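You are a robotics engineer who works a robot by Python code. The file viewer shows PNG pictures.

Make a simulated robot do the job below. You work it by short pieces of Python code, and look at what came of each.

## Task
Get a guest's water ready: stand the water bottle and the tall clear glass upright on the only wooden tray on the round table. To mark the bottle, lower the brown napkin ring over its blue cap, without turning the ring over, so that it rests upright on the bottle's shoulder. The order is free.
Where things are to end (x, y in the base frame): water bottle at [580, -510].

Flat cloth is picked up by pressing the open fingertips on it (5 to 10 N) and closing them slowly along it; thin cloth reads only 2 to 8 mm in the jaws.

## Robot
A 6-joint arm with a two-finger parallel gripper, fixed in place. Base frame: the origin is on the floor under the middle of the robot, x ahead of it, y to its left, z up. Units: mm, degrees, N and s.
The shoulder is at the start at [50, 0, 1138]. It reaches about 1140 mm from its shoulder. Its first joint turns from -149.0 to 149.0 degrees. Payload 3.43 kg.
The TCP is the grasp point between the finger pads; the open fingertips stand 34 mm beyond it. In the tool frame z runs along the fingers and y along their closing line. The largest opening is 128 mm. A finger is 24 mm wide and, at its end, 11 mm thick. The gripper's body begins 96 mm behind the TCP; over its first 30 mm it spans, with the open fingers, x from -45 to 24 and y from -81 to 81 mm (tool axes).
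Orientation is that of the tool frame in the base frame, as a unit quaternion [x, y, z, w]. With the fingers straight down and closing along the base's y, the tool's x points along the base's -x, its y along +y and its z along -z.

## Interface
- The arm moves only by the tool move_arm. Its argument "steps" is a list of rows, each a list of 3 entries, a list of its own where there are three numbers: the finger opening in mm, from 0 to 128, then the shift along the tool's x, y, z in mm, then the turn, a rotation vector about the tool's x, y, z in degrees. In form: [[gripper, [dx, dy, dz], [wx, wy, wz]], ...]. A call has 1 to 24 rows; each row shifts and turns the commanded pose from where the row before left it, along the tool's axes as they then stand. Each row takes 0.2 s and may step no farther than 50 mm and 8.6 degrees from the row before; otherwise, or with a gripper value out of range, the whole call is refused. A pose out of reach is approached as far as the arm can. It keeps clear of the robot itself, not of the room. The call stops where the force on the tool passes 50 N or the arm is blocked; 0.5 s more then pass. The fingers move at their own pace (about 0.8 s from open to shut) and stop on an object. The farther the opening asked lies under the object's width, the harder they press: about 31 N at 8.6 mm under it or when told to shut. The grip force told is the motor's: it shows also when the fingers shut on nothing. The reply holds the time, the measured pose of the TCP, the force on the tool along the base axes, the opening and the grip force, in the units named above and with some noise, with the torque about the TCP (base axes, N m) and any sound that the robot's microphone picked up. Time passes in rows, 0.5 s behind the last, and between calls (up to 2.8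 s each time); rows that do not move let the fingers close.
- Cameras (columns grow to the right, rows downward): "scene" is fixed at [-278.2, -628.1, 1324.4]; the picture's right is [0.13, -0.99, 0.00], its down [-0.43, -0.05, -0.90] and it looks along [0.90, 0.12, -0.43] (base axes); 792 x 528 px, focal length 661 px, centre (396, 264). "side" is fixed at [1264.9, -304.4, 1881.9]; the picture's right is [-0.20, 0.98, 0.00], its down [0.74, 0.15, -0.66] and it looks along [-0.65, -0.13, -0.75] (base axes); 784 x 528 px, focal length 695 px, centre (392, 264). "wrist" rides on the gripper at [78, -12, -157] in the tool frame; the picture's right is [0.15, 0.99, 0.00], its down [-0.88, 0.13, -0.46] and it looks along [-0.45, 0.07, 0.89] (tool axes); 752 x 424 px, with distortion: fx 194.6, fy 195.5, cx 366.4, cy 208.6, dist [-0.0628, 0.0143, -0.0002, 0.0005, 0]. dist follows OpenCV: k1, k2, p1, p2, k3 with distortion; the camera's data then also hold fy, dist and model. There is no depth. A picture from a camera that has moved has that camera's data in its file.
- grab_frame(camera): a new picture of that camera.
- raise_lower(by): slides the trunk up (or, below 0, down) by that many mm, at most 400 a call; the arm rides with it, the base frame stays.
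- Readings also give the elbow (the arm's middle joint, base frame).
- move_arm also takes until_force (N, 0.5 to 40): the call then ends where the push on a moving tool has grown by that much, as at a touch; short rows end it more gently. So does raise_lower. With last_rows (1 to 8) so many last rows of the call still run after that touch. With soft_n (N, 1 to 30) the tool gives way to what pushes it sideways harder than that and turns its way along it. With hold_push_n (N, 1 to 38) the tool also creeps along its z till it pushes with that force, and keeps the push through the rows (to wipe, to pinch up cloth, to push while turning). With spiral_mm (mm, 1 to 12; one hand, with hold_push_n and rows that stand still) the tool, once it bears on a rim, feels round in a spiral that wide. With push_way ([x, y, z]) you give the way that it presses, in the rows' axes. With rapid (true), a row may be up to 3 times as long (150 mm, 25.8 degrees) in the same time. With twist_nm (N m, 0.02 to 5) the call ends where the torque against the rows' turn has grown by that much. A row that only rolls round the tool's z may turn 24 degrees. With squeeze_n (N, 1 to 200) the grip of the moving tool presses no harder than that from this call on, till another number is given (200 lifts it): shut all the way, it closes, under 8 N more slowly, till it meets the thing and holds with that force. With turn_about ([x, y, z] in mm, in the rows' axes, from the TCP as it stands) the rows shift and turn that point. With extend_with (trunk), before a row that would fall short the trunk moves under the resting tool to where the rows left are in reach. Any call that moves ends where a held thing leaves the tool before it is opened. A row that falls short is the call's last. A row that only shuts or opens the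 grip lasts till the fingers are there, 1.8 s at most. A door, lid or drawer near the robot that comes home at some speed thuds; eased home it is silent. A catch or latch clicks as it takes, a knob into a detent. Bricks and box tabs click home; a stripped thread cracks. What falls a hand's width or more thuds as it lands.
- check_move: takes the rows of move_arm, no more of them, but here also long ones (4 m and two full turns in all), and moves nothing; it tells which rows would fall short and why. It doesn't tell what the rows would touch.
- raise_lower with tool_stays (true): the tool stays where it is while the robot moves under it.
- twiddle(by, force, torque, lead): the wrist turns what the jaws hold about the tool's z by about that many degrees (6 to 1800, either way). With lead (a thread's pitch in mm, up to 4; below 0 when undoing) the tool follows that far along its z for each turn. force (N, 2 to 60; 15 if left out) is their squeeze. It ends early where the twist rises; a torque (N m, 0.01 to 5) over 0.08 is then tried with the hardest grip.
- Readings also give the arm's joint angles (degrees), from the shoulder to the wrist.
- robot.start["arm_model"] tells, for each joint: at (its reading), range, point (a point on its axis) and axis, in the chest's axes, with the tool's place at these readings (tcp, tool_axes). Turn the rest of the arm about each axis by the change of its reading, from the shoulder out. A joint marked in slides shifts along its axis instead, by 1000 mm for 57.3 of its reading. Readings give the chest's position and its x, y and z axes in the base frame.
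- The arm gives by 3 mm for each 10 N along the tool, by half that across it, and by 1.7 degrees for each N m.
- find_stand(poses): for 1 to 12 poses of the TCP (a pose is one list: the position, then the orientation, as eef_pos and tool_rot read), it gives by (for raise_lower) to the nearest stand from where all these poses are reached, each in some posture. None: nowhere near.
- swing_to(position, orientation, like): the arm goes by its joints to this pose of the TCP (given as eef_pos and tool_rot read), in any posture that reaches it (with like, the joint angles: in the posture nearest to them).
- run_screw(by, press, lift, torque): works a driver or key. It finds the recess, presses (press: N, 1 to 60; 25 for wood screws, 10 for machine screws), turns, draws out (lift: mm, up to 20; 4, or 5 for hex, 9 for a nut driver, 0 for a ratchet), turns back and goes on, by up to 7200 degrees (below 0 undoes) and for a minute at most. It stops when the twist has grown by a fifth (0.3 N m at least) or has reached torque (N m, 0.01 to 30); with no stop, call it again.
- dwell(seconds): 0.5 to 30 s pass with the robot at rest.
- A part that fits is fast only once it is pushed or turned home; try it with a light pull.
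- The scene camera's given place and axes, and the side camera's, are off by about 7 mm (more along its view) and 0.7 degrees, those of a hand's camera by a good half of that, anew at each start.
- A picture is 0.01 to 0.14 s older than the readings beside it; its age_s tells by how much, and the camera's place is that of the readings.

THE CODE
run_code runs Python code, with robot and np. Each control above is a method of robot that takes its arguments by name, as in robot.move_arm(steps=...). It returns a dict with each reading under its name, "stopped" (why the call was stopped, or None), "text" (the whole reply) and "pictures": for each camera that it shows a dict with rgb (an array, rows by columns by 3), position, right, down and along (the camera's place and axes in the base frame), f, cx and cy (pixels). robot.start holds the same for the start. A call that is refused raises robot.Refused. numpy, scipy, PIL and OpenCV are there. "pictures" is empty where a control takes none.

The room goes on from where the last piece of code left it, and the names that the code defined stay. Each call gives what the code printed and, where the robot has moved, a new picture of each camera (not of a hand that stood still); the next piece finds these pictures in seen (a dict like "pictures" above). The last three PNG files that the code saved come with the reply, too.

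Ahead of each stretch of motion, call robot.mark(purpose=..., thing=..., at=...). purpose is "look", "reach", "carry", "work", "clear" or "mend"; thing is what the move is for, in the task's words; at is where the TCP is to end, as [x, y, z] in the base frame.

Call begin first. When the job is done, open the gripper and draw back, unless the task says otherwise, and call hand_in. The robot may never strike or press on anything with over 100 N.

Request:
begin()

```text
The code runs in /workdir/runs/start0.
t: 0.0
eef_pos: [131.8, -578.3, 1165.4]
tool_rot: [0.0, 1.0, 0.0, 0.0]
force: [-0.1, -1.0, 0.2]
ft_torque: [0.02, 0.0, -0.01]
width: 127.7
grip_force: 0.1
joint angles: [81.9, 115.1, 0.0, 7.2, 0.0, -115.1, -81.9]
elbow: [122.2, -489.3, 1370.5]
trunk travel left (down, up): [-613.0, 97.0]
chest position: [0.2, -0.5, 1138.4]
chest axes: [[1.0, 0.0, 0.0002], [0.0, 1.0, 0.0], [-0.0002, 0.0, 1.0]]
at 0 s; pictures: scene, wrist, side
```

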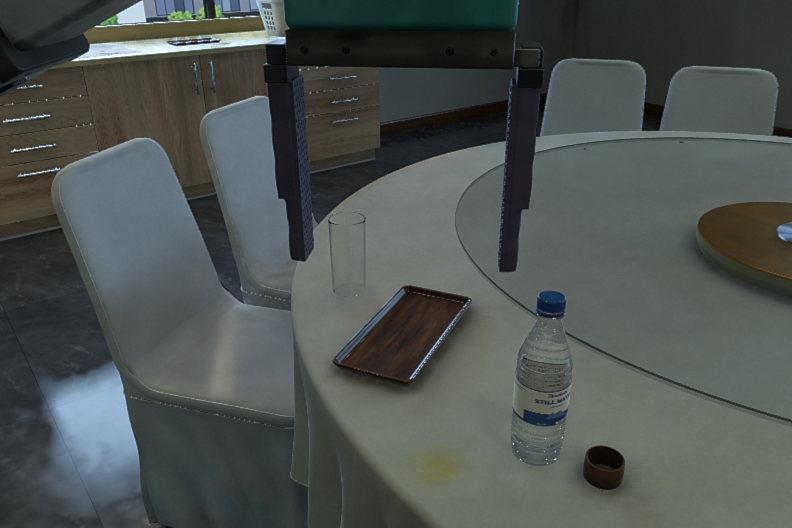

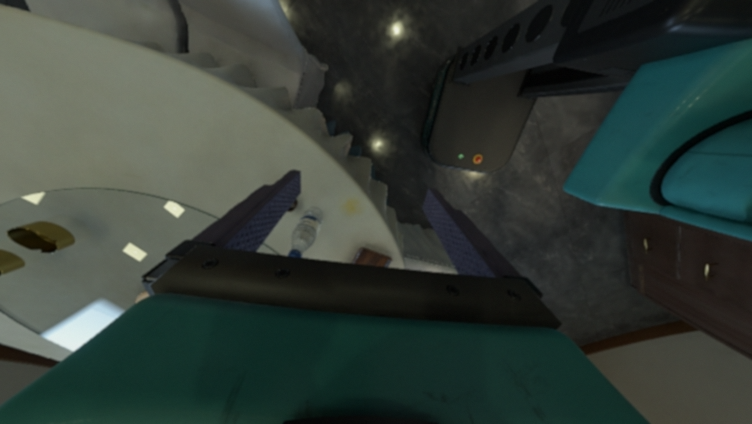

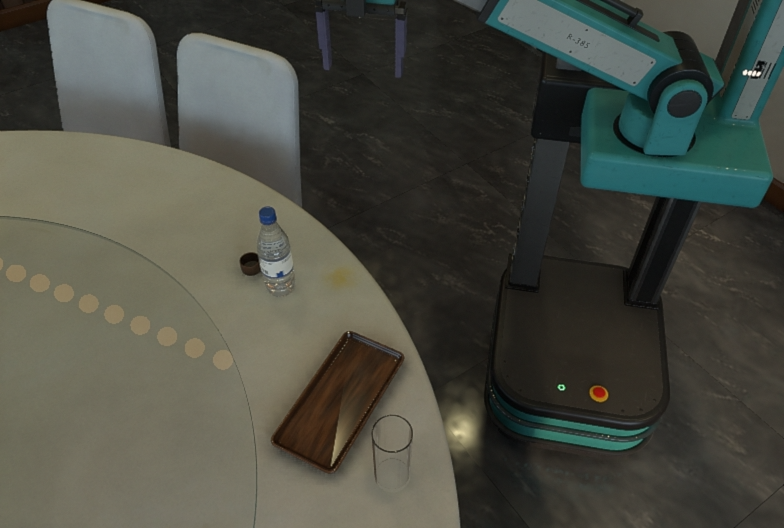

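```python
import numpy as np, cv2
from PIL import Image
print(robot.start.keys())
print(robot.start['arm_model'])
P=robot.start['pictures']
for k,v in P.items():
    print(k,{a:b for a,b in v.items() if a!='rgb'})
    Image.fromarray(v['rgb']).save(f'/workdir/runs/start0/s_{k}.png')
def crop(p,x0,y0,x1,y1,s,name):
    im=Image.fromarray(p['rgb'][y0:y1,x0:x1]).resize(((x1-x0)*s,(y1-y0)*s),Image.BICUBIC)
    im.save(name)
crop(P['scene'],480,270,660,510,5,'a.png')
crop(P['side'],220,190,320,310,8,'b.png')
crop(P['scene'],310,190,490,400,5,'c.png')
```

```text
dict_keys(['stopped', 'text', 't', 'eef_pos', 'tool_rot', 'force', 'ft_torque', 'width', 'grip_force', 'joint angles', 'elbow', 'trunk travel left (down, up)', 'chest position', 'chest axes', 'pictures', 'arm_model'])
{'at': [81.95, 115.08, 0.0, 7.2, 0.0, -115.08, -81.95], 'range': [[-147.0, 147.0], [38.0, 138.0], [0.0, 0.0], [0.0, 22.0], [-164.0, 164.0], [-115.0, 115.0], [-172.0, 172.0]], 'point': [[50.2, 0.0, -129.9], [50.2, 0.0, 0.1], [101.0, -358.7, 169.7], [119.5, -489.3, 231.4], [119.5, -489.3, 231.4], [132.2, -579.0, 273.8], [132.2, -579.0, 208.8]], 'axis': [[-0.0002, 0.0, -1.0], [-0.9901, -0.1401, 0.0002], [0.0, 0.0, 0.0], [0.127, -0.8968, 0.4239], [0.127, -0.8968, 0.4239], [-0.9901, -0.1401, 0.0003], [-0.0003, 0.0, -1.0]], 'slides': [False, False, False, True, False, False, False], 'tcp': [132.1, -579.0, 27.8], 'tool_axes': [[-1.0, 0.0, 0.0003], [0.0, 1.0, 0.0], [-0.0003, 0.0, -1.0]]}
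scene {'position': array([-278.2, -628.1, 1324.4]), 'right': array([ 0.1276, -0.9918,  0.    ]), 'down': array([-0.427 , -0.0549, -0.9026]), 'along': array([ 0.8952,  0.1152, -0.4305]), 'f': 661.4, 'cx': 396.0, 'cy': 264.0, 'age_s': 0.047}
wrist {'position': array([  55., -590., 1322.]), 'right': array([-1.466e-01,  9.892e-01, -9.000e-04]), 'down': array([0.8806, 0.1309, 0.4556]), 'along': array([ 0.4507,  0.066 , -0.8903]), 'f': 194.6, 'cx': 366.4, 'cy': 208.6, 'fy': 195.5, 'dist': array([-0.0628,  0.0143, -0.0002,  0.0005,  0.    ]), 'model': 'radial', 'age_s': 0.04}
side {'position': array([1264.9, -304.4, 1881.9]), 'right': array([-0.195 ,  0.9808,  0.    ]), 'down': array([ 0.7354,  0.1462, -0.6617]), 'along': array([-0.649 , -0.129 , -0.7498]), 'f': 695.1, 'cx': 392.0, 'cy': 264.0, 'age_s': 0.021}
at 0 s; pictures: a.png, b.png, c.png
```

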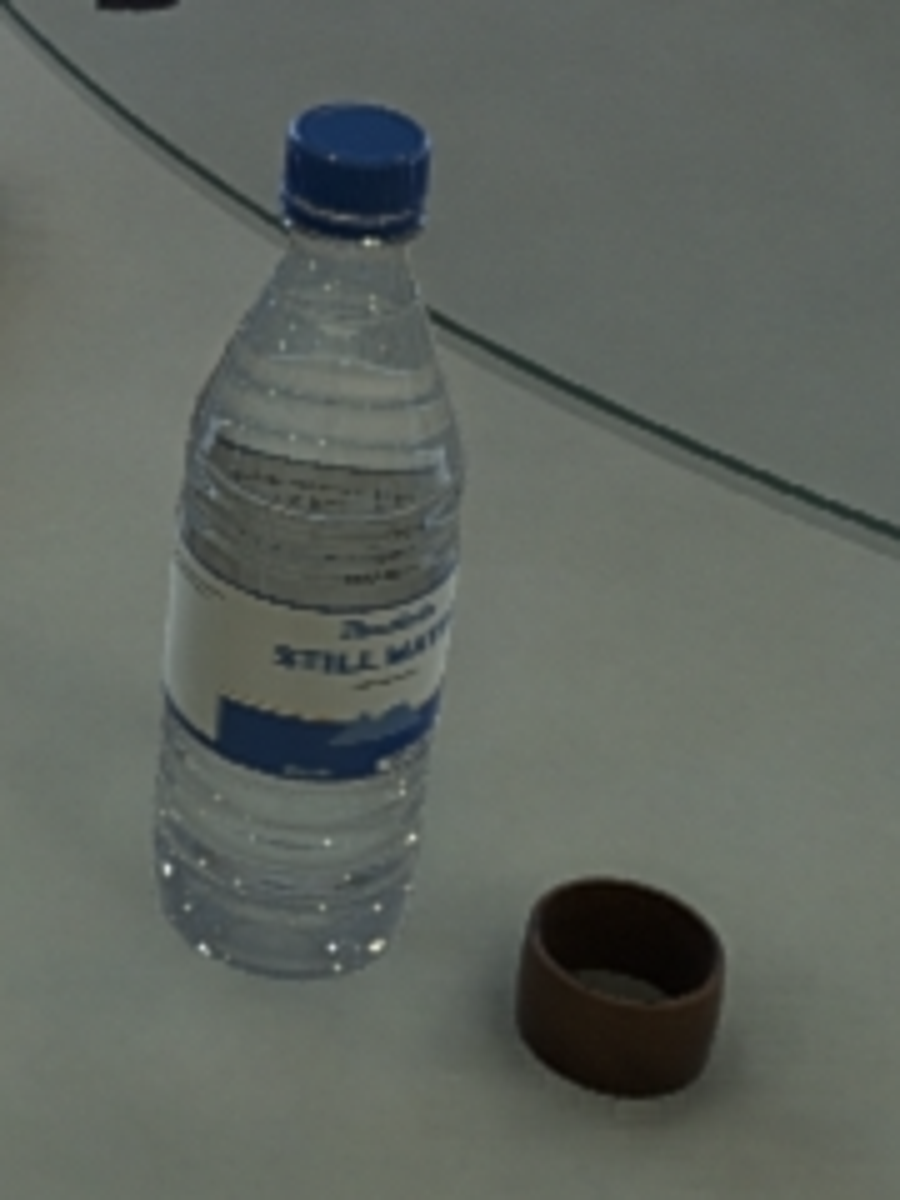

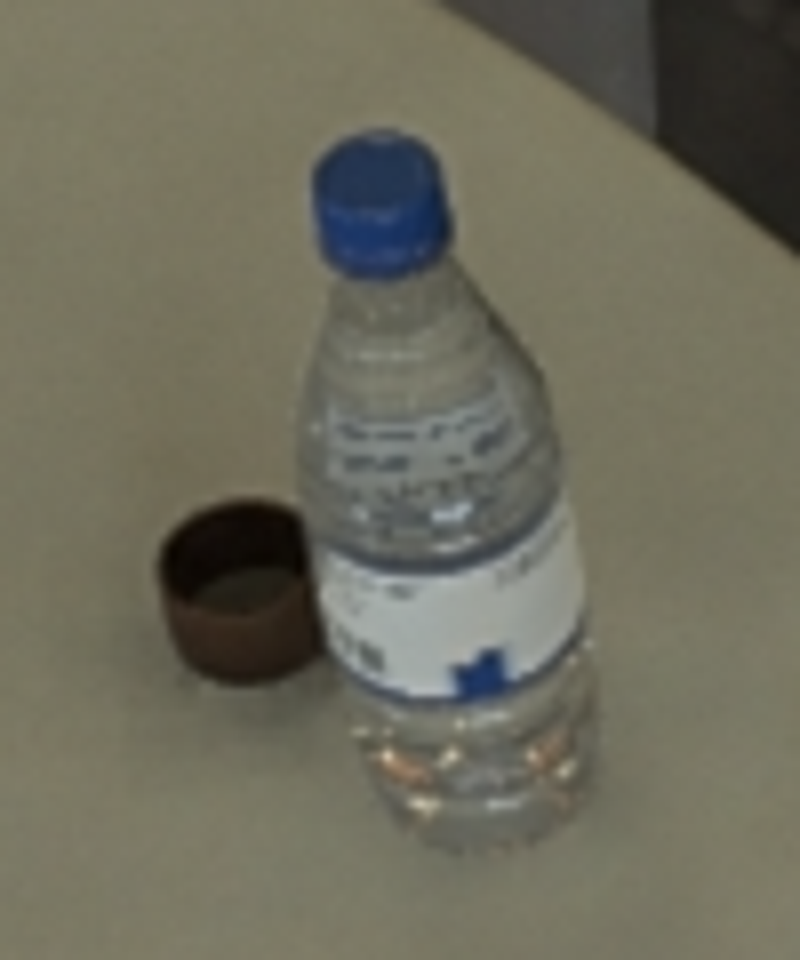

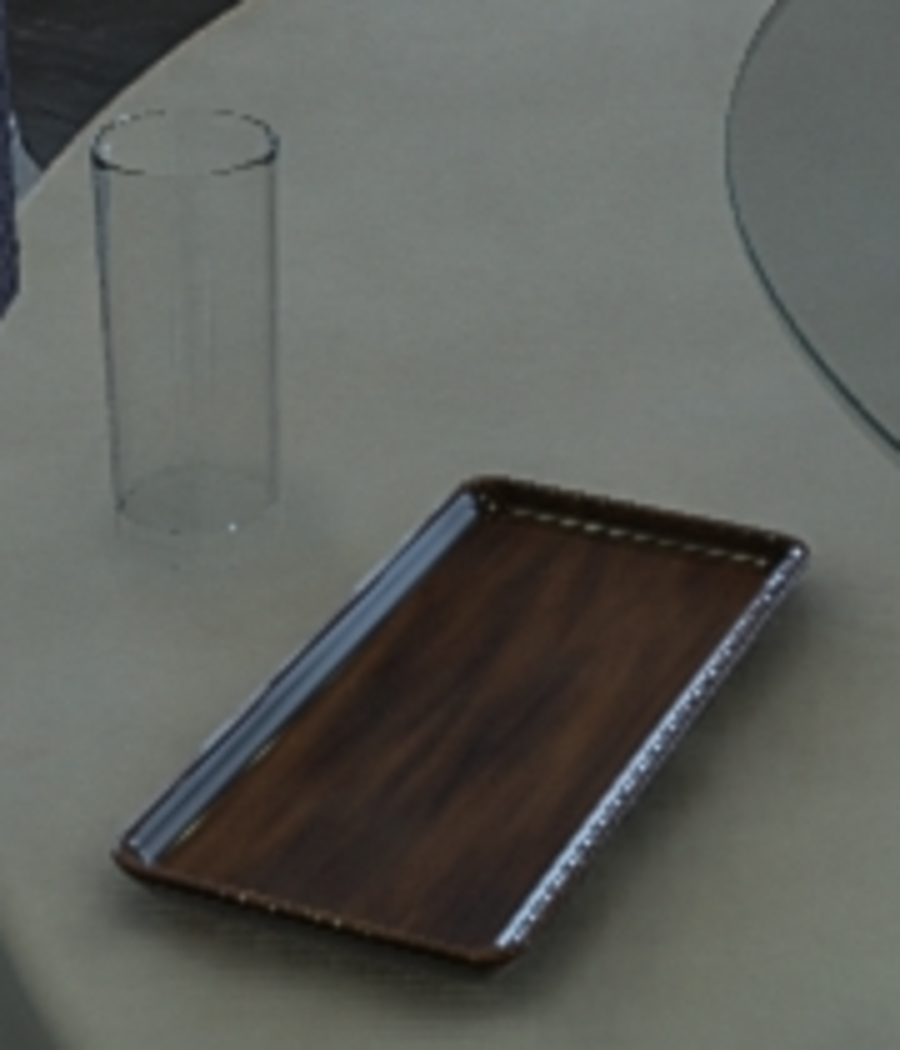

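```python
crop(P['side'],260,320,430,500,6,'a.png')
crop(P['side'],300,0,420,90,8,'b.png')
crop(P['scene'],250,20,560,290,4,'c.png')
```

```text
at 0 s; pictures: a.png, b.png, c.png
```

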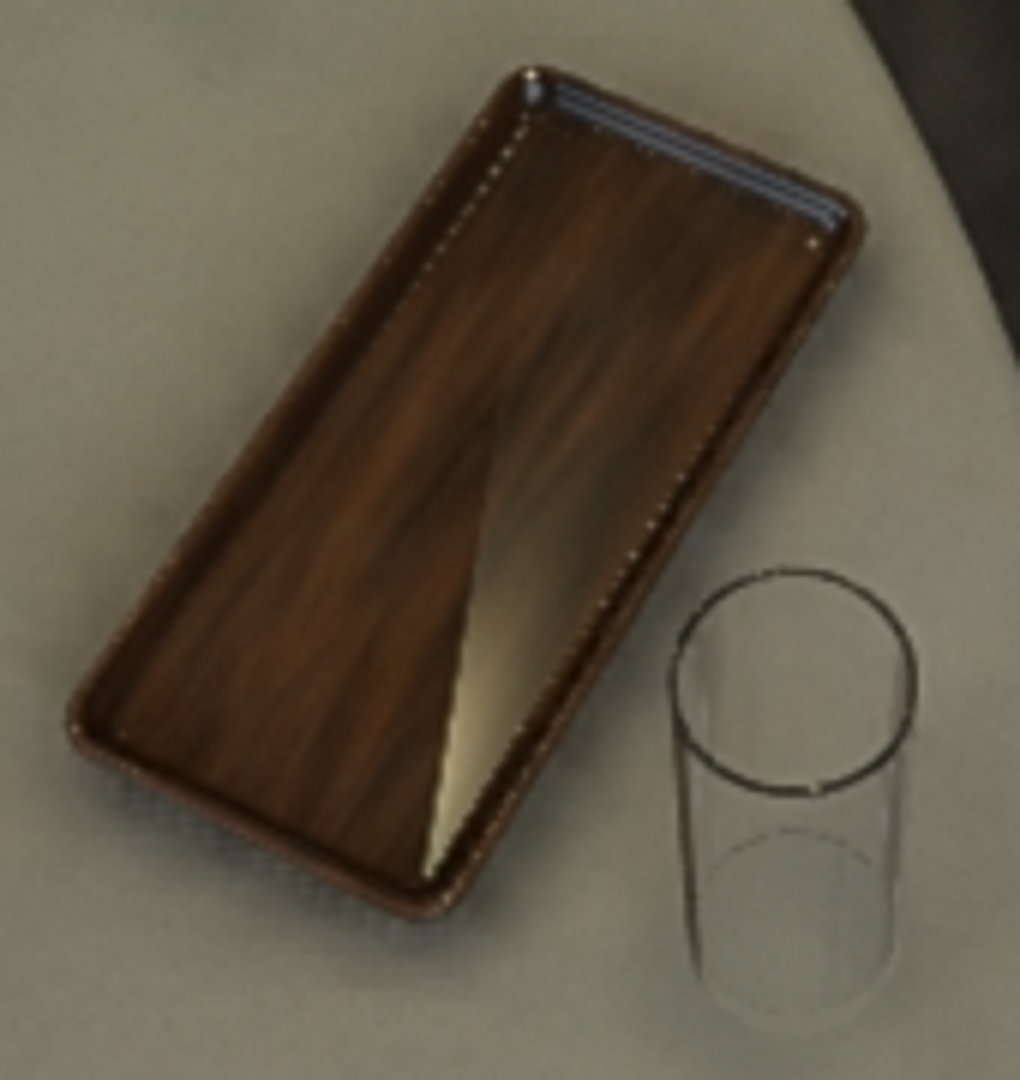

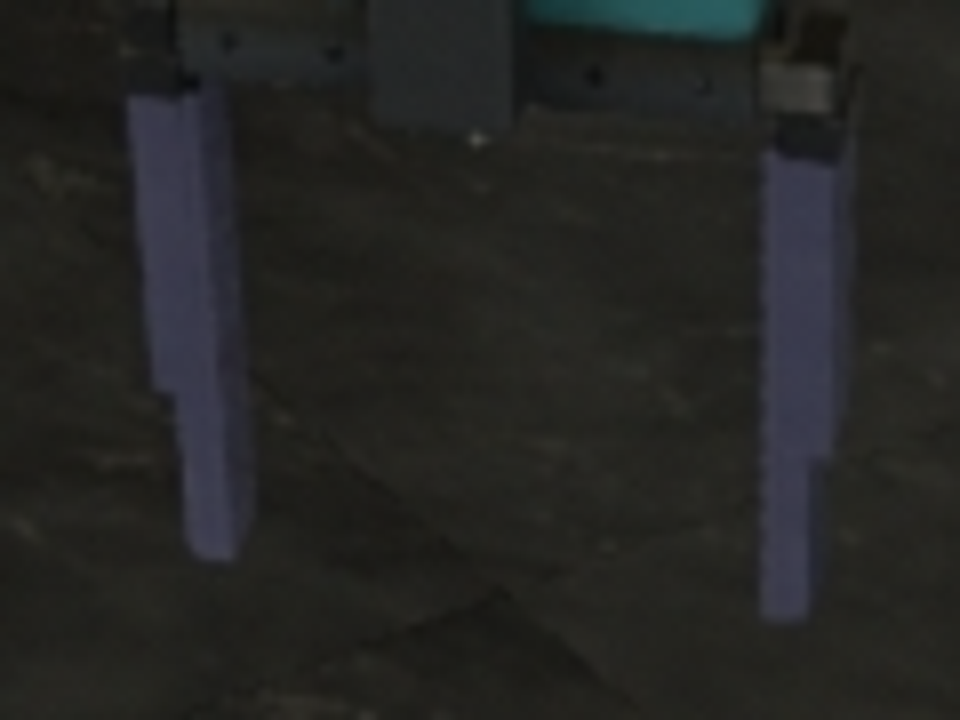

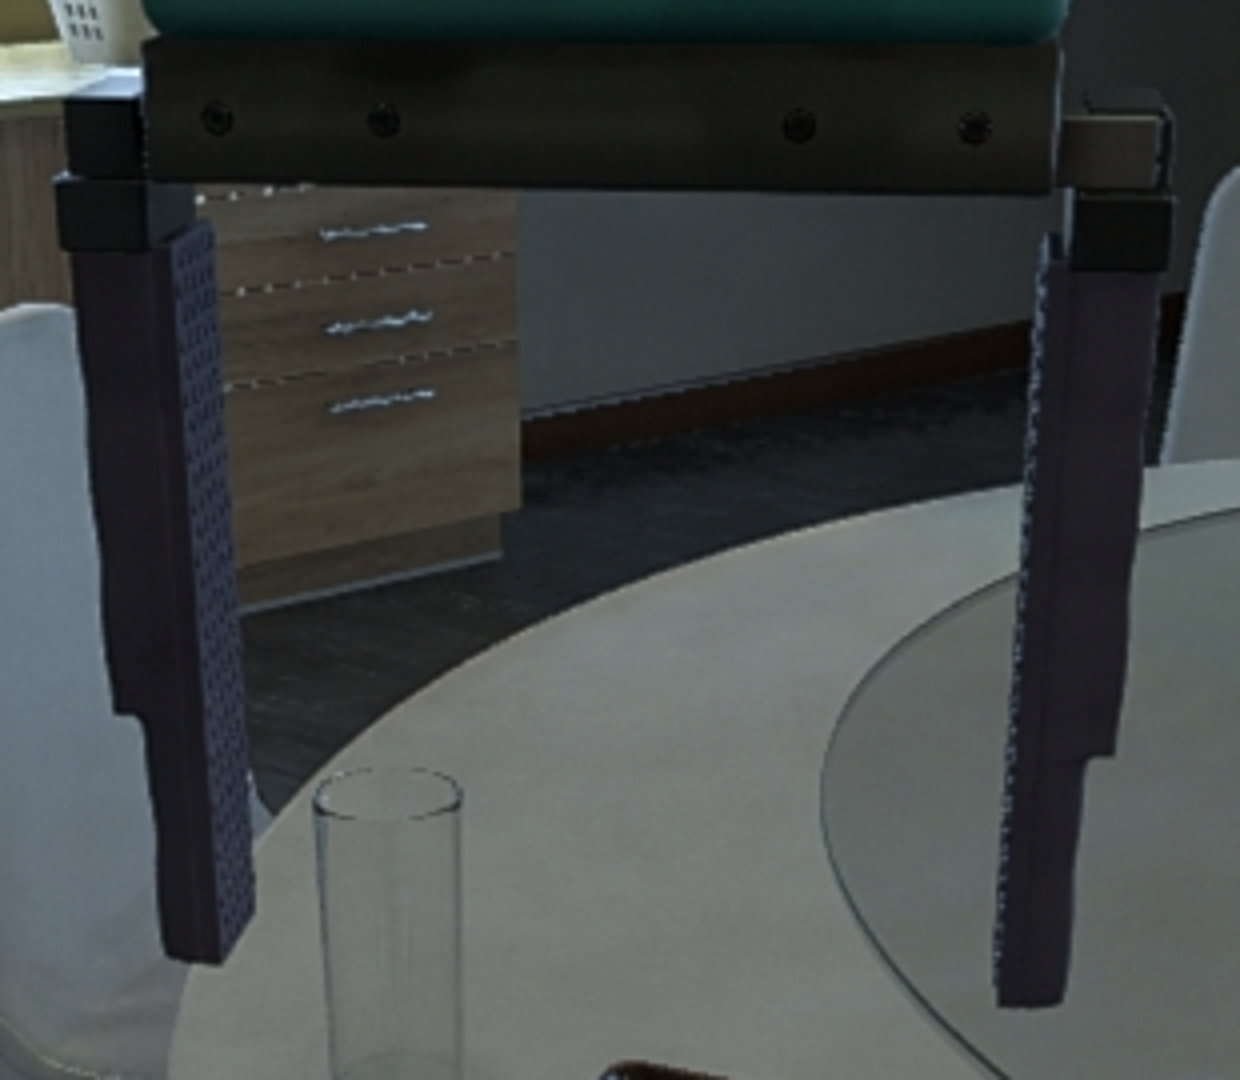

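```python
from scipy.spatial.transform import Rotation as Rot
from scipy.optimize import least_squares
def ray(p,u,v):
    if 'dist' in p:
        K=np.array([[p['f'],0,p['cx']],[0,p['fy'],p['cy']],[0,0,1]])
        x,y=cv2.undistortPointsIter(np.array([[[u,v]]],float),K,np.array(p['dist']),None,None,(cv2.TERM_CRITERIA_COUNT|cv2.TERM_CRITERIA_EPS,100,1e-9))[0,0]
    else:
        x=(u-p['cx'])/p['f'];y=(v-p['cy'])/p['f']
    d=x*p['right']+y*p['down']+p['along']
    return np.array(p['position'],float),d/np.linalg.norm(d)
def proj(p,X):
    X=np.atleast_2d(np.array(X,float))-p['position']
    c=np.stack([X@p['right'],X@p['down'],X@p['along']],1)
    if 'dist' in p:
        K=np.array([[p['f'],0,p['cx']],[0,p['fy'],p['cy']],[0,0,1]])
        return cv2.projectPoints(c,np.zeros(3),np.zeros(3),K,np.array(p['dist']))[0][:,0]
    return c[:,:2]/c[:,2:]*p['f']+[p['cx'],p['cy']]
def tri(rays):
    A=np.zeros((3,3));b=np.zeros(3)
    for o,d in rays:
        M=np.eye(3)-np.outer(d,d);A+=M;b+=M@o
    X=np.linalg.solve(A,b)
    return X,[round(float(np.linalg.norm(np.cross(X-o,d))),1) for o,d in rays]
def onz(p,u,v,z):
    o,d=ray(p,u,v);return o+d*(z-o[2])/d[2]
np.set_printoptions(precision=1,suppress=True,linewidth=150)
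sc,sd=P['scene'],P['side']
pts={
'cap':((480+360/5,270+133/5),(220+378/8,190+170/8)),
'ringtop':((480+627/5,270+942/5),(220+243/8,190+558/8)),
'glasstop':((310+185/5,190+142/5),(260+794/6,320+682/6)),
'glassbot':((310+198/5,190+500/5),(260+795/6,320+925/6)),
'tA':((310+112/5,190+862/5),(260+872/6,320+208/6)),
'tB':((310+502/5,190+972/5),(260+525/6,320+58/6)),
'tC':((310+815/5,190+542/5),(260+60/6,320+735/6)),
'tD':((310+472/5,190+472/5),(260+437/6,320+930/6)),
'fL':((250+208/4,20+940/4),(300+790/8,0+600/8)),
'fR':((250+1032/4,20+985/4),(300+218/8,0+540/8)),
}
for k,(a,b) in pts.items():
    print(k,*tri([ray(sc,*a),ray(sd,*b)]))
for y in (69.5,-69.5):
    X=[131.8,-578.3+y,1165.4-34]
    print(X,proj(sc,X),proj(sd,X))
print(pts['fL'],pts['fR'])
```

```text
cap [ 392.9 -717.1  971.4] [1.2, 1.2]
ringtop [ 356.3 -794.5  778.5] [2.1, 2.1]
glasstop [ 762.3 -406.5  905.5] [2.7, 2.7]
glassbot [ 763.9 -406.2  765.6] [3.0, 3.0]
tA [ 525.2 -427.5  770.4] [2.1, 2.1]
tB [ 487.9 -549.2  768.7] [0.8, 0.8]
tC [ 750.1 -627.5  770.2] [4.3, 4.3]
tD [ 787.2 -503.6  771.3] [2.8, 2.8]
fL [ 137.3 -511.4 1127.7] [4.0, 4.0]
fR [ 140.1 -653.8 1126.8] [1.6, 1.6]
[131.8, -508.79999999999995, 1131.4] [[301.9 253.4]] [[402.7  71.6]]
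[131.8, -647.8, 1131.4] [[502.1 264.3]] [[332.   63.7]]
((302.0, 255.0), (398.75, 75.0)) ((508.0, 266.25), (327.25, 67.5))
at 0 s; pictures: none, as the robot has not moved
```

```python
def adj(p,d):
    q=dict(p);R=Rot.from_rotvec(np.radians(d[3:6])).as_matrix()
    q['position']=np.array(p['position'])+d[:3]
    for k in('right','down','along'):q[k]=R@np.array(p[k])
    return q
T0=np.array([131.9,-578.6,1165.8])
known=[] # (cam, X, uv, sigma)
def kn(cam,off,uv,x0,y0,s,T=T0,sig=1.0): known.append((cam,T+np.array(off),np.array([x0+uv[0]/s,y0+uv[1]/s]),sig))
kn('scene',[-12,63.85,-34],(222,964),250,20,4)
kn('scene',[12,63.85,-34],(255,912),250,20,4)
kn('scene',[-12,-63.85,-34],(998,1005),250,20,4)
kn('side',[12,63.85,-34],(762,620),300,0,8,sig=.7)
kn('side',[12,-63.85,-34],(236,562),300,0,8,sig=.7)
shared={k:v for k,v in pts.items() if k[0]!='f'}
def solve():
    names=list(shared)
    X0=[tri([ray(sc,*shared[k][0]),ray(sd,*shared[k][1])])[0] for k in names]
    def res(x):
        c={'scene':adj(sc,x[:6]),'side':adj(sd,x[6:12])}
        r=[x[:3]/5,x[3:6]/.45,x[6:9]/5,x[9:12]/.45]
        for cam,X,uv,s in known:r.append((proj(c[cam],X)[0]-uv)/s)
        for i,k in enumerate(names):
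            X=x[12+3*i:15+3*i];s=1.2 if k[0]=='t' or k=='glassbot' else .4
            r.append((proj(c['scene'],X)[0]-shared[k][0])/s);r.append((proj(c['side'],X)[0]-shared[k][1])/s)
        return np.concatenate(r)
    o=least_squares(res,np.concatenate([np.zeros(12)]+X0))
    print('cams',np.round(o.x[:12],2).tolist(),'cost',o.cost);print(o.fun[12:])
    return o.x[:6],o.x[6:12],{k:o.x[12+3*i:15+3*i] for i,k in enumerate(names)}
dsc,dsd,W=solve()
for k,v in W.items():print(k,v)
SC,SD=adj(sc,dsc),adj(sd,dsd)
def circ(c,r,n=72):
    a=np.linspace(0,2*np.pi,n,endpoint=False);return np.array(c)+r*np.stack([np.cos(a),np.sin(a),0*a],1)
def overlay(p,curves,x0,y0,x1,y1,s,name,gain=1.0):
    im=np.array(Image.fromarray(np.clip(p['rgb'][y0:y1,x0:x1]*float(gain),0,255).astype(np.uint8)).resize(((x1-x0)*s,(y1-y0)*s),Image.BICUBIC))
    for C in curves:
        for u in (proj(p,C)-[x0,y0])*s:
            if np.all(np.abs(u)<1e4):cv2.circle(im,(int(u[0]),int(u[1])),1,(255,40,40),-1)
    Image.fromarray(im).save(name)
c=W['cap'];r=W['ringtop'];g=W['glasstop']
cur=[circ(c,15.5),circ(c-[0,0,20],15.5),circ(c-[0,0,40],20),circ(c-[0,0,80],32),circ(c-[0,0,210],32),circ(r,24),circ(r,20),circ(r-[0,0,28],24),circ(g,32),circ(g-[0,0,155],30)]
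overlay(SC,cur,480,270,660,510,5,'a.png',1.5);overlay(SD,cur,220,190,320,310,8,'b.png');overlay(SD,cur,350,400,430,500,8,'c.png')
```

```text
cams [7.88, -0.98, -4.78, 0.31, -0.16, 0.32, -1.37, -1.78, -0.66, -0.2, 0.15, -0.51] cost 6.055489475416288
[ 0.5  0.5  0.9 -0.9 -1.3  0.5 -0.2 -0.4  0.2  0.1  0.3 -0.1  0.5  0.2 -0.   0.  -0.  -0.  -0.3  0.  -0.3  0.   0.  -0.   0.  -0.  -0.4  0.  -0.5
  0.   0.2 -0.   0.3  0.  -0.3  0.1 -0.3 -0.1  0.3 -0.   0.3  0. ]
cap [ 387.6 -711.8  976.2]
ringtop [ 352.8 -787.4  787.4]
glasstop [ 758.7 -404.4  909.6]
glassbot [ 760.4 -404.   771.5]
tA [ 522.7 -425.2  776.6]
tB [ 484.7 -545.4  775.6]
tC [ 745.3 -623.4  777. ]
tD [ 783.  -500.7  777.5]
at 0 s; pictures: a.png, b.png, c.png
```

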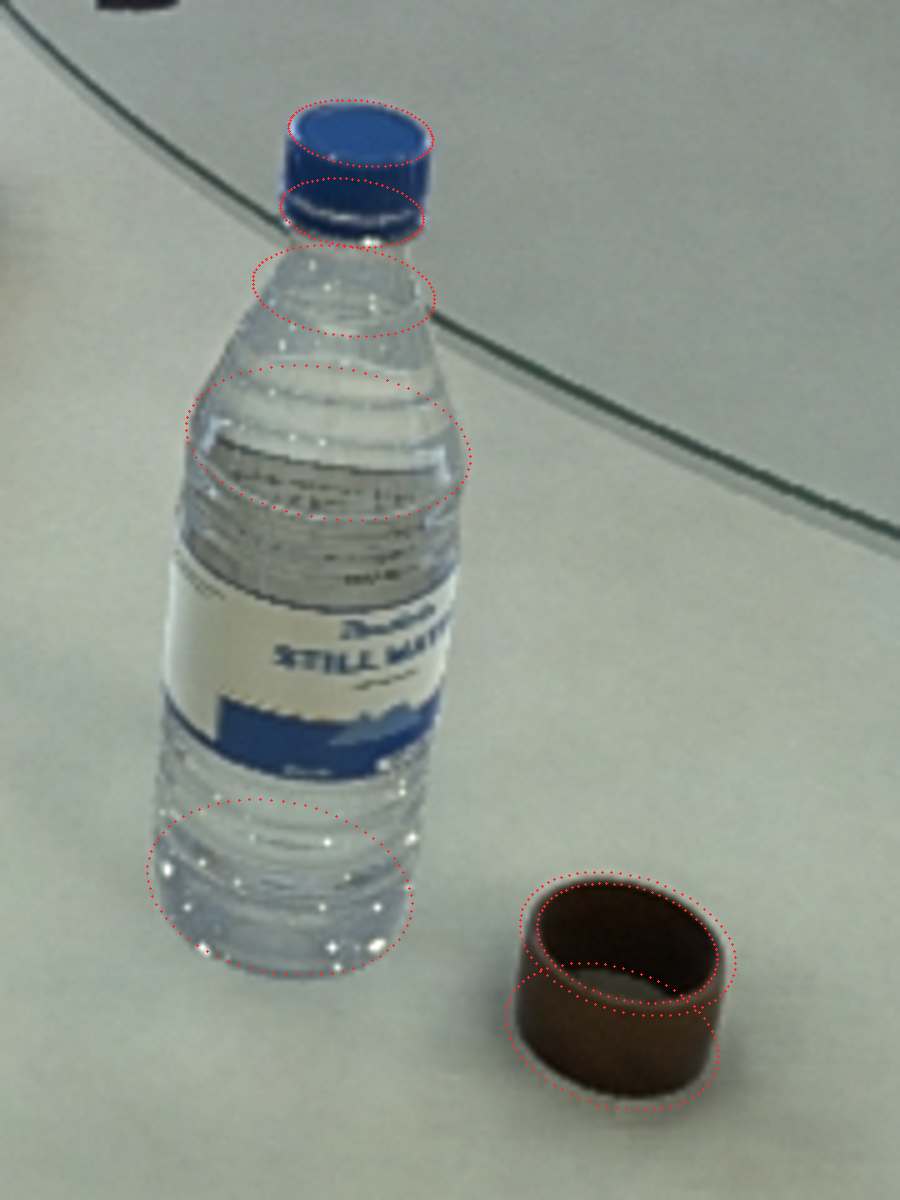

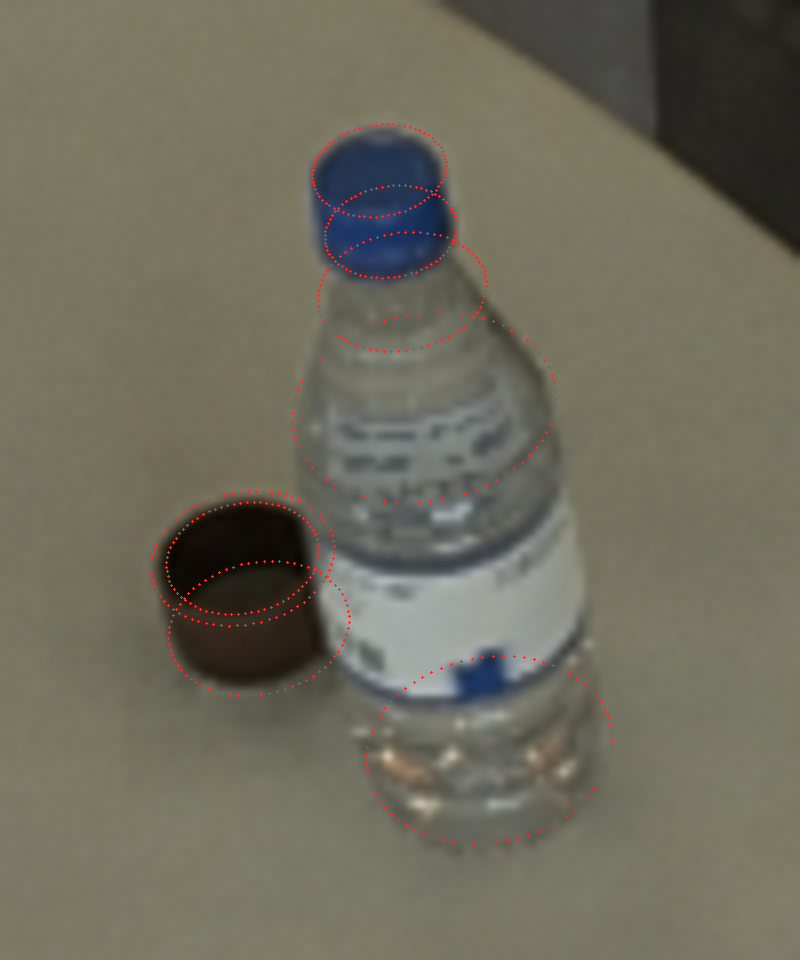

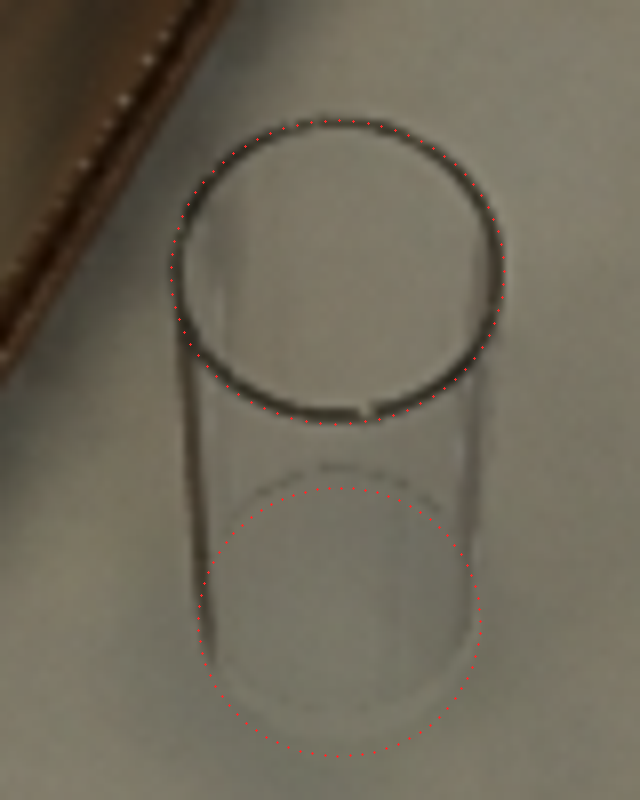

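```python
RD=Rot.from_quat([0,1,0,0])
last=robot.start
def bez(pts,n=400):
    pts=np.array(pts,float);t=np.linspace(0,1,n)[:,None]
    from math import comb
    k=len(pts)-1
    return sum(comb(k,i)*(1-t)**(k-i)*t**i*pts[i] for i in range(k+1))
def rows_path(curve,n,g0,g1,R0,R1=RD,gfrac=(0,0.8)):
    s=np.concatenate([[0],np.cumsum(np.linalg.norm(np.diff(curve,axis=0),axis=1))])
    t=np.linspace(0,1,n+1);e=0.5-0.5*np.cos(np.pi*t)
    Q=np.stack([np.interp(e*s[-1],s,curve[:,i]) for i in range(3)],1)
    w=(R0.inv()*R1).as_rotvec()
    rows=[]
    for i in range(n):
        Ri=R0*Rot.from_rotvec(w*e[i])
        f=np.clip((t[i+1]-gfrac[0])/(gfrac[1]-gfrac[0]),0,1)
        rows.append([float(g0+(g1-g0)*f),Ri.inv().apply(Q[i+1]-Q[i]).tolist(),np.degrees(w*(e[i+1]-e[i])).tolist()])
    return rows
def here(): return np.array(last['eef_pos'],float),Rot.from_quat(last['tool_rot'])
def go(rows,**k):
    global last
    last=robot.move_arm(steps=rows,**k);print(last['text']);return last
p,R=here()
tgt=np.array([388,-712,1035.])
rows=rows_path(bez([p,p+[120,-65,-20],tgt+[0,0,70],tgt]),13,128,60,R)
print(max(np.linalg.norm(r[1]) for r in rows))
ck=robot.check_move(steps=rows);print(ck['text'])
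q=[0,1,0,0]
print(robot.find_stand(poses=[[388,-712,987]+q,[580,-510,1040]+q,[353,-787,796]+q,[759,-404,890]+q,[692,-541,890]+q,[692,-541,1060]+q])['text'])
```

```text
40.27450657909134
every row is in reach
by: None
at 0 s; pictures: scene, wrist, side
```

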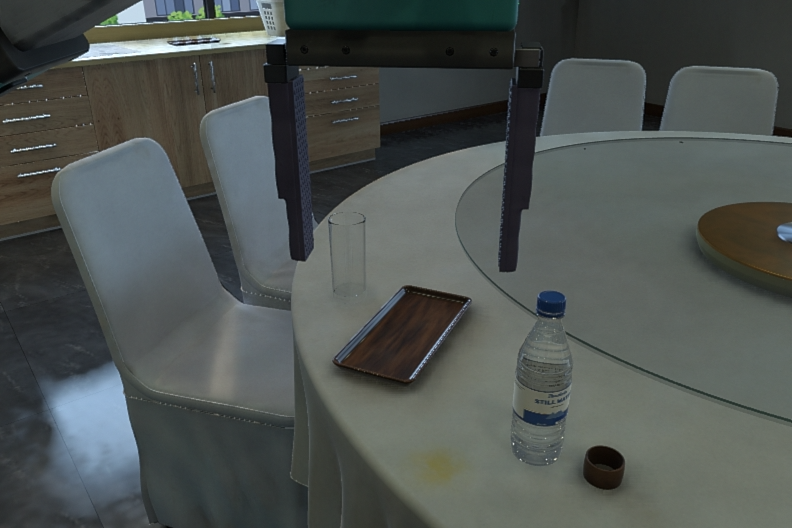

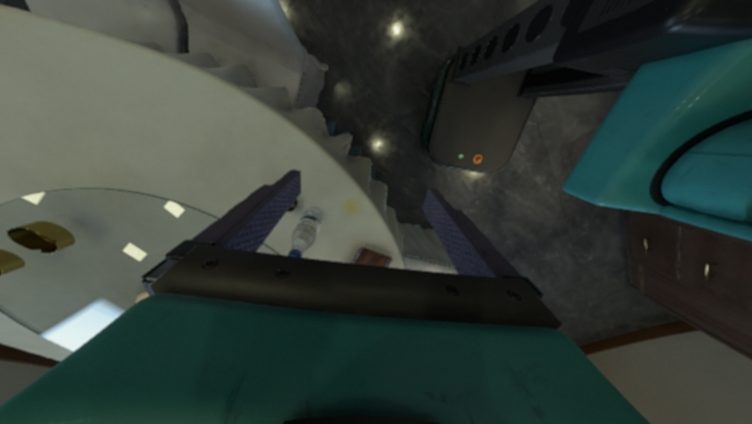

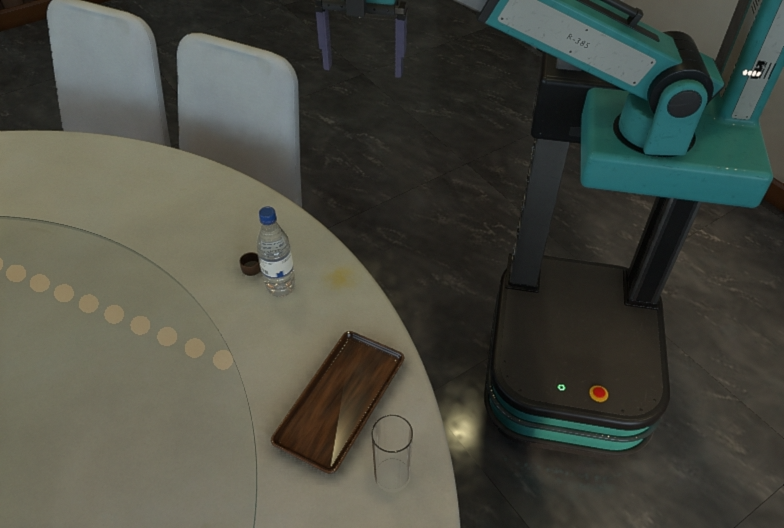

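```python
for X in [[388,-712,987],[580,-510,1040],[353,-787,796],[759,-404,890],[692,-541,890],[692,-541,1060]]:
    a=robot.check_move(steps=[[100,R.inv().apply(np.array(X)-p).tolist(),[0,0,0]]])['text']
    b=robot.find_stand(poses=[X+q])['text']
    print(X,a,b)
```

```text
[388, -712, 987] every row is in reach by: 0.0
[580, -510, 1040] every row is in reach by: 0.0
[353, -787, 796] every row is in reach by: 0.0
[759, -404, 890] every row is in reach by: 0.0
[692, -541, 890] every row is in reach by: 0.0
[692, -541, 1060] every row is in reach by: None
at 0 s; pictures: scene, wrist, side
```

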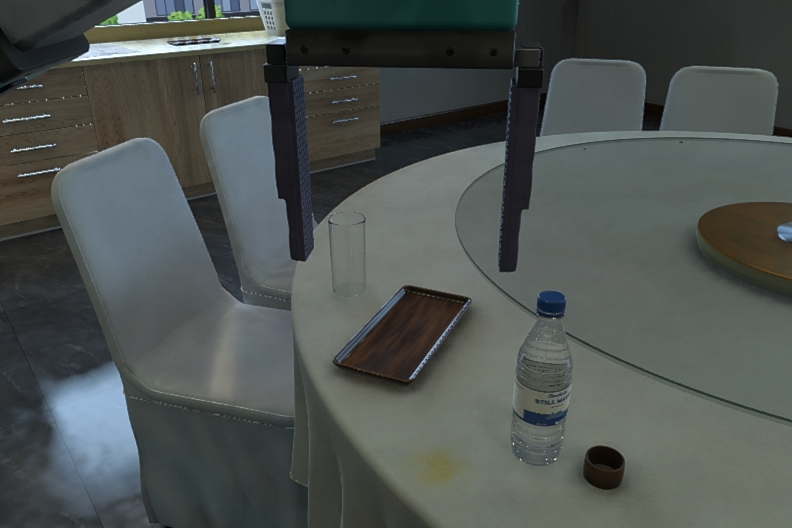

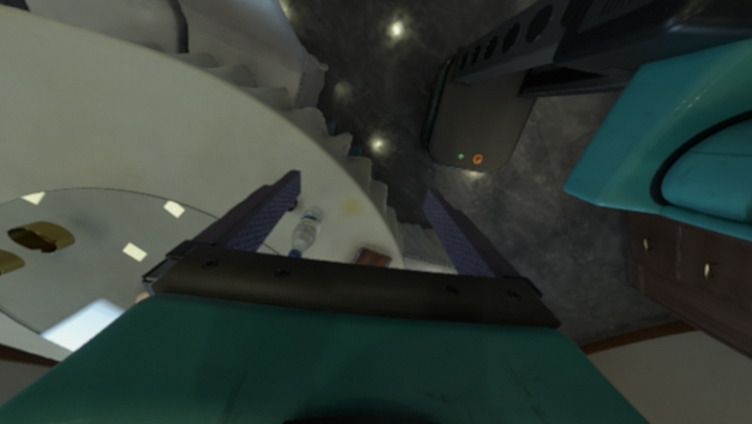

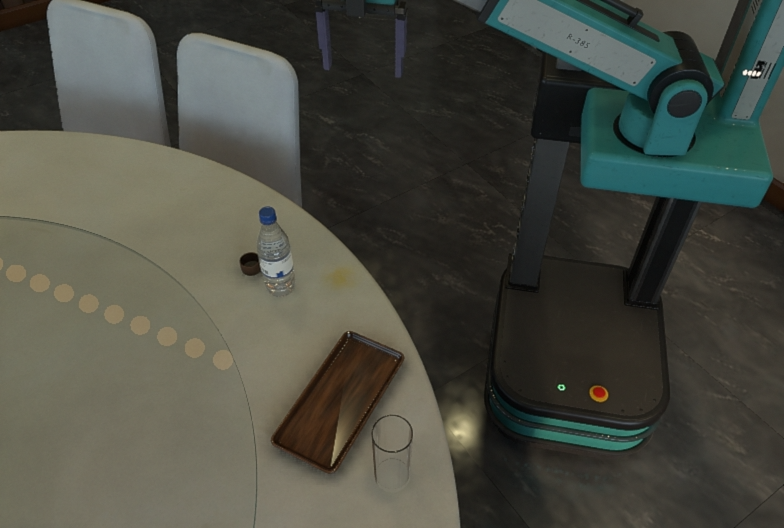

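```python
robot.mark(purpose='reach',thing='water bottle',at=[388,-712,987])
r1=go(rows)
```

```text
t: 3.0
eef_pos: [388.2, -714.7, 1035.7]
tool_rot: [0.001, 1.0, 0.0, 0.001]
force: [-0.7, 0.1, 0.5]
ft_torque: [-0.02, 0.0, -0.02]
width: 60.1
grip_force: 0.0
joint angles: [64.7, 100.3, 0.0, 16.2, 0.0, -100.2, -64.6]
elbow: [345.6, -624.7, 1263.3]
joints allow a turn about the tool's z of: [230.0, -100.0]
trunk travel left (down, up): [-613.0, 97.0]
chest position: [0.3, -0.5, 1138.4]
chest axes: [[1.0, 0.0, 0.0001], [0.0, 1.0, 0.0], [-0.0001, 0.0, 1.0]]
at 3 s; pictures: scene, wrist, side
```

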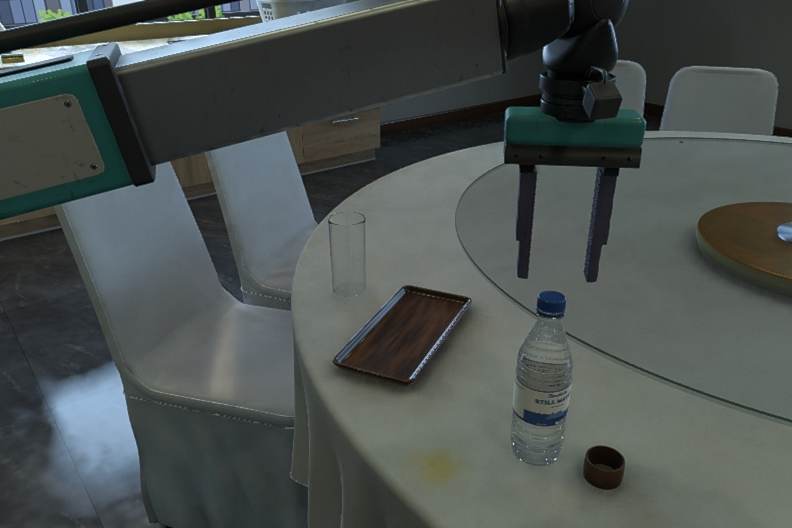

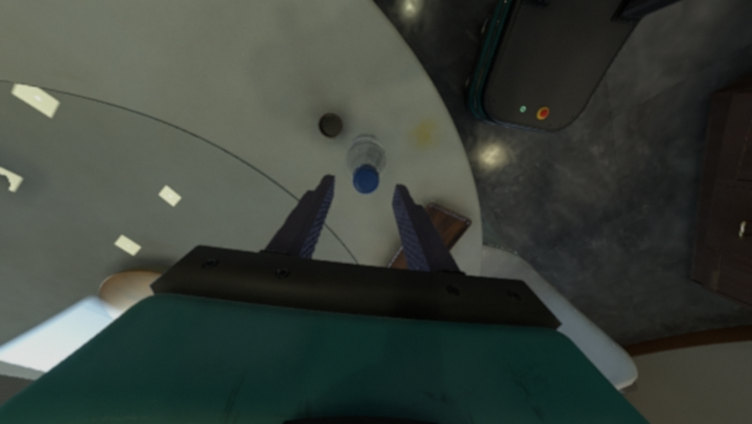

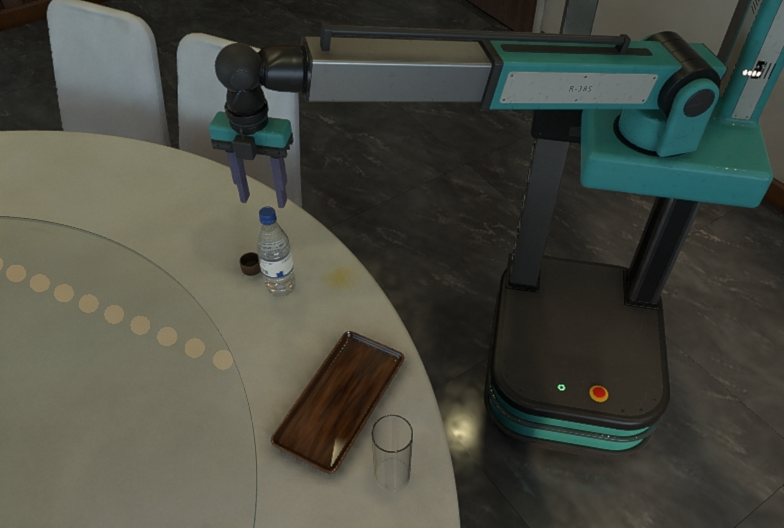

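```python
S1=dict(seen)
def fingers(r,full=True):
    p=np.array(r['eef_pos']);R=Rot.from_quat(r['tool_rot']);w=r['width']/2
    out=[]
    for s in(1,-1):
        c=np.array([[12,s*w,34],[-12,s*w,34],[-12,s*(w+11),34],[12,s*(w+11),34]])
        if full:
            c=np.concatenate([np.linspace(c[i],c[(i+1)%4],6) for i in range(4)]+[np.linspace(c[i],c[i]-[0,0,34],10) for i in range(2)])
        out.append(p+R.apply(c))
    return out
cur=fingers(r1)+[circ(c,15.5),circ(c-[0,0,18.5],15.5),circ(r,22.5),circ(r-[0,0,26],22.5)]
overlay(adj(S1['scene'],dsc),cur,500,225,620,325,9,'a.png',1.8)
overlay(adj(S1['side'],dsd),cur,220,160,310,240,11,'b.png',1.3)
overlay(S1['wrist'],cur,300,105,430,225,8,'c.png',1.5)
g1=robot.grab_frame(camera='wrist');print(g1['text'],g1.keys())
print({a:b for a,b in S1['wrist'].items() if a!='rgb'})
```

```text
taken dict_keys(['stopped', 'text', 'taken', 'pictures'])
{'position': array([ 310.2, -724.6, 1191.8]), 'right': array([-0.1,  1. , -0. ]), 'down': array([0.9, 0.1, 0.5]), 'along': array([ 0.5,  0.1, -0.9]), 'f': 194.6, 'cx': 366.4, 'cy': 208.6, 'fy': 195.5, 'dist': array([-0.1,  0. , -0. ,  0. ,  0. ]), 'model': 'radial', 'age_s': 0.02}
at 3 s; pictures: a.png, b.png, c.png
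```

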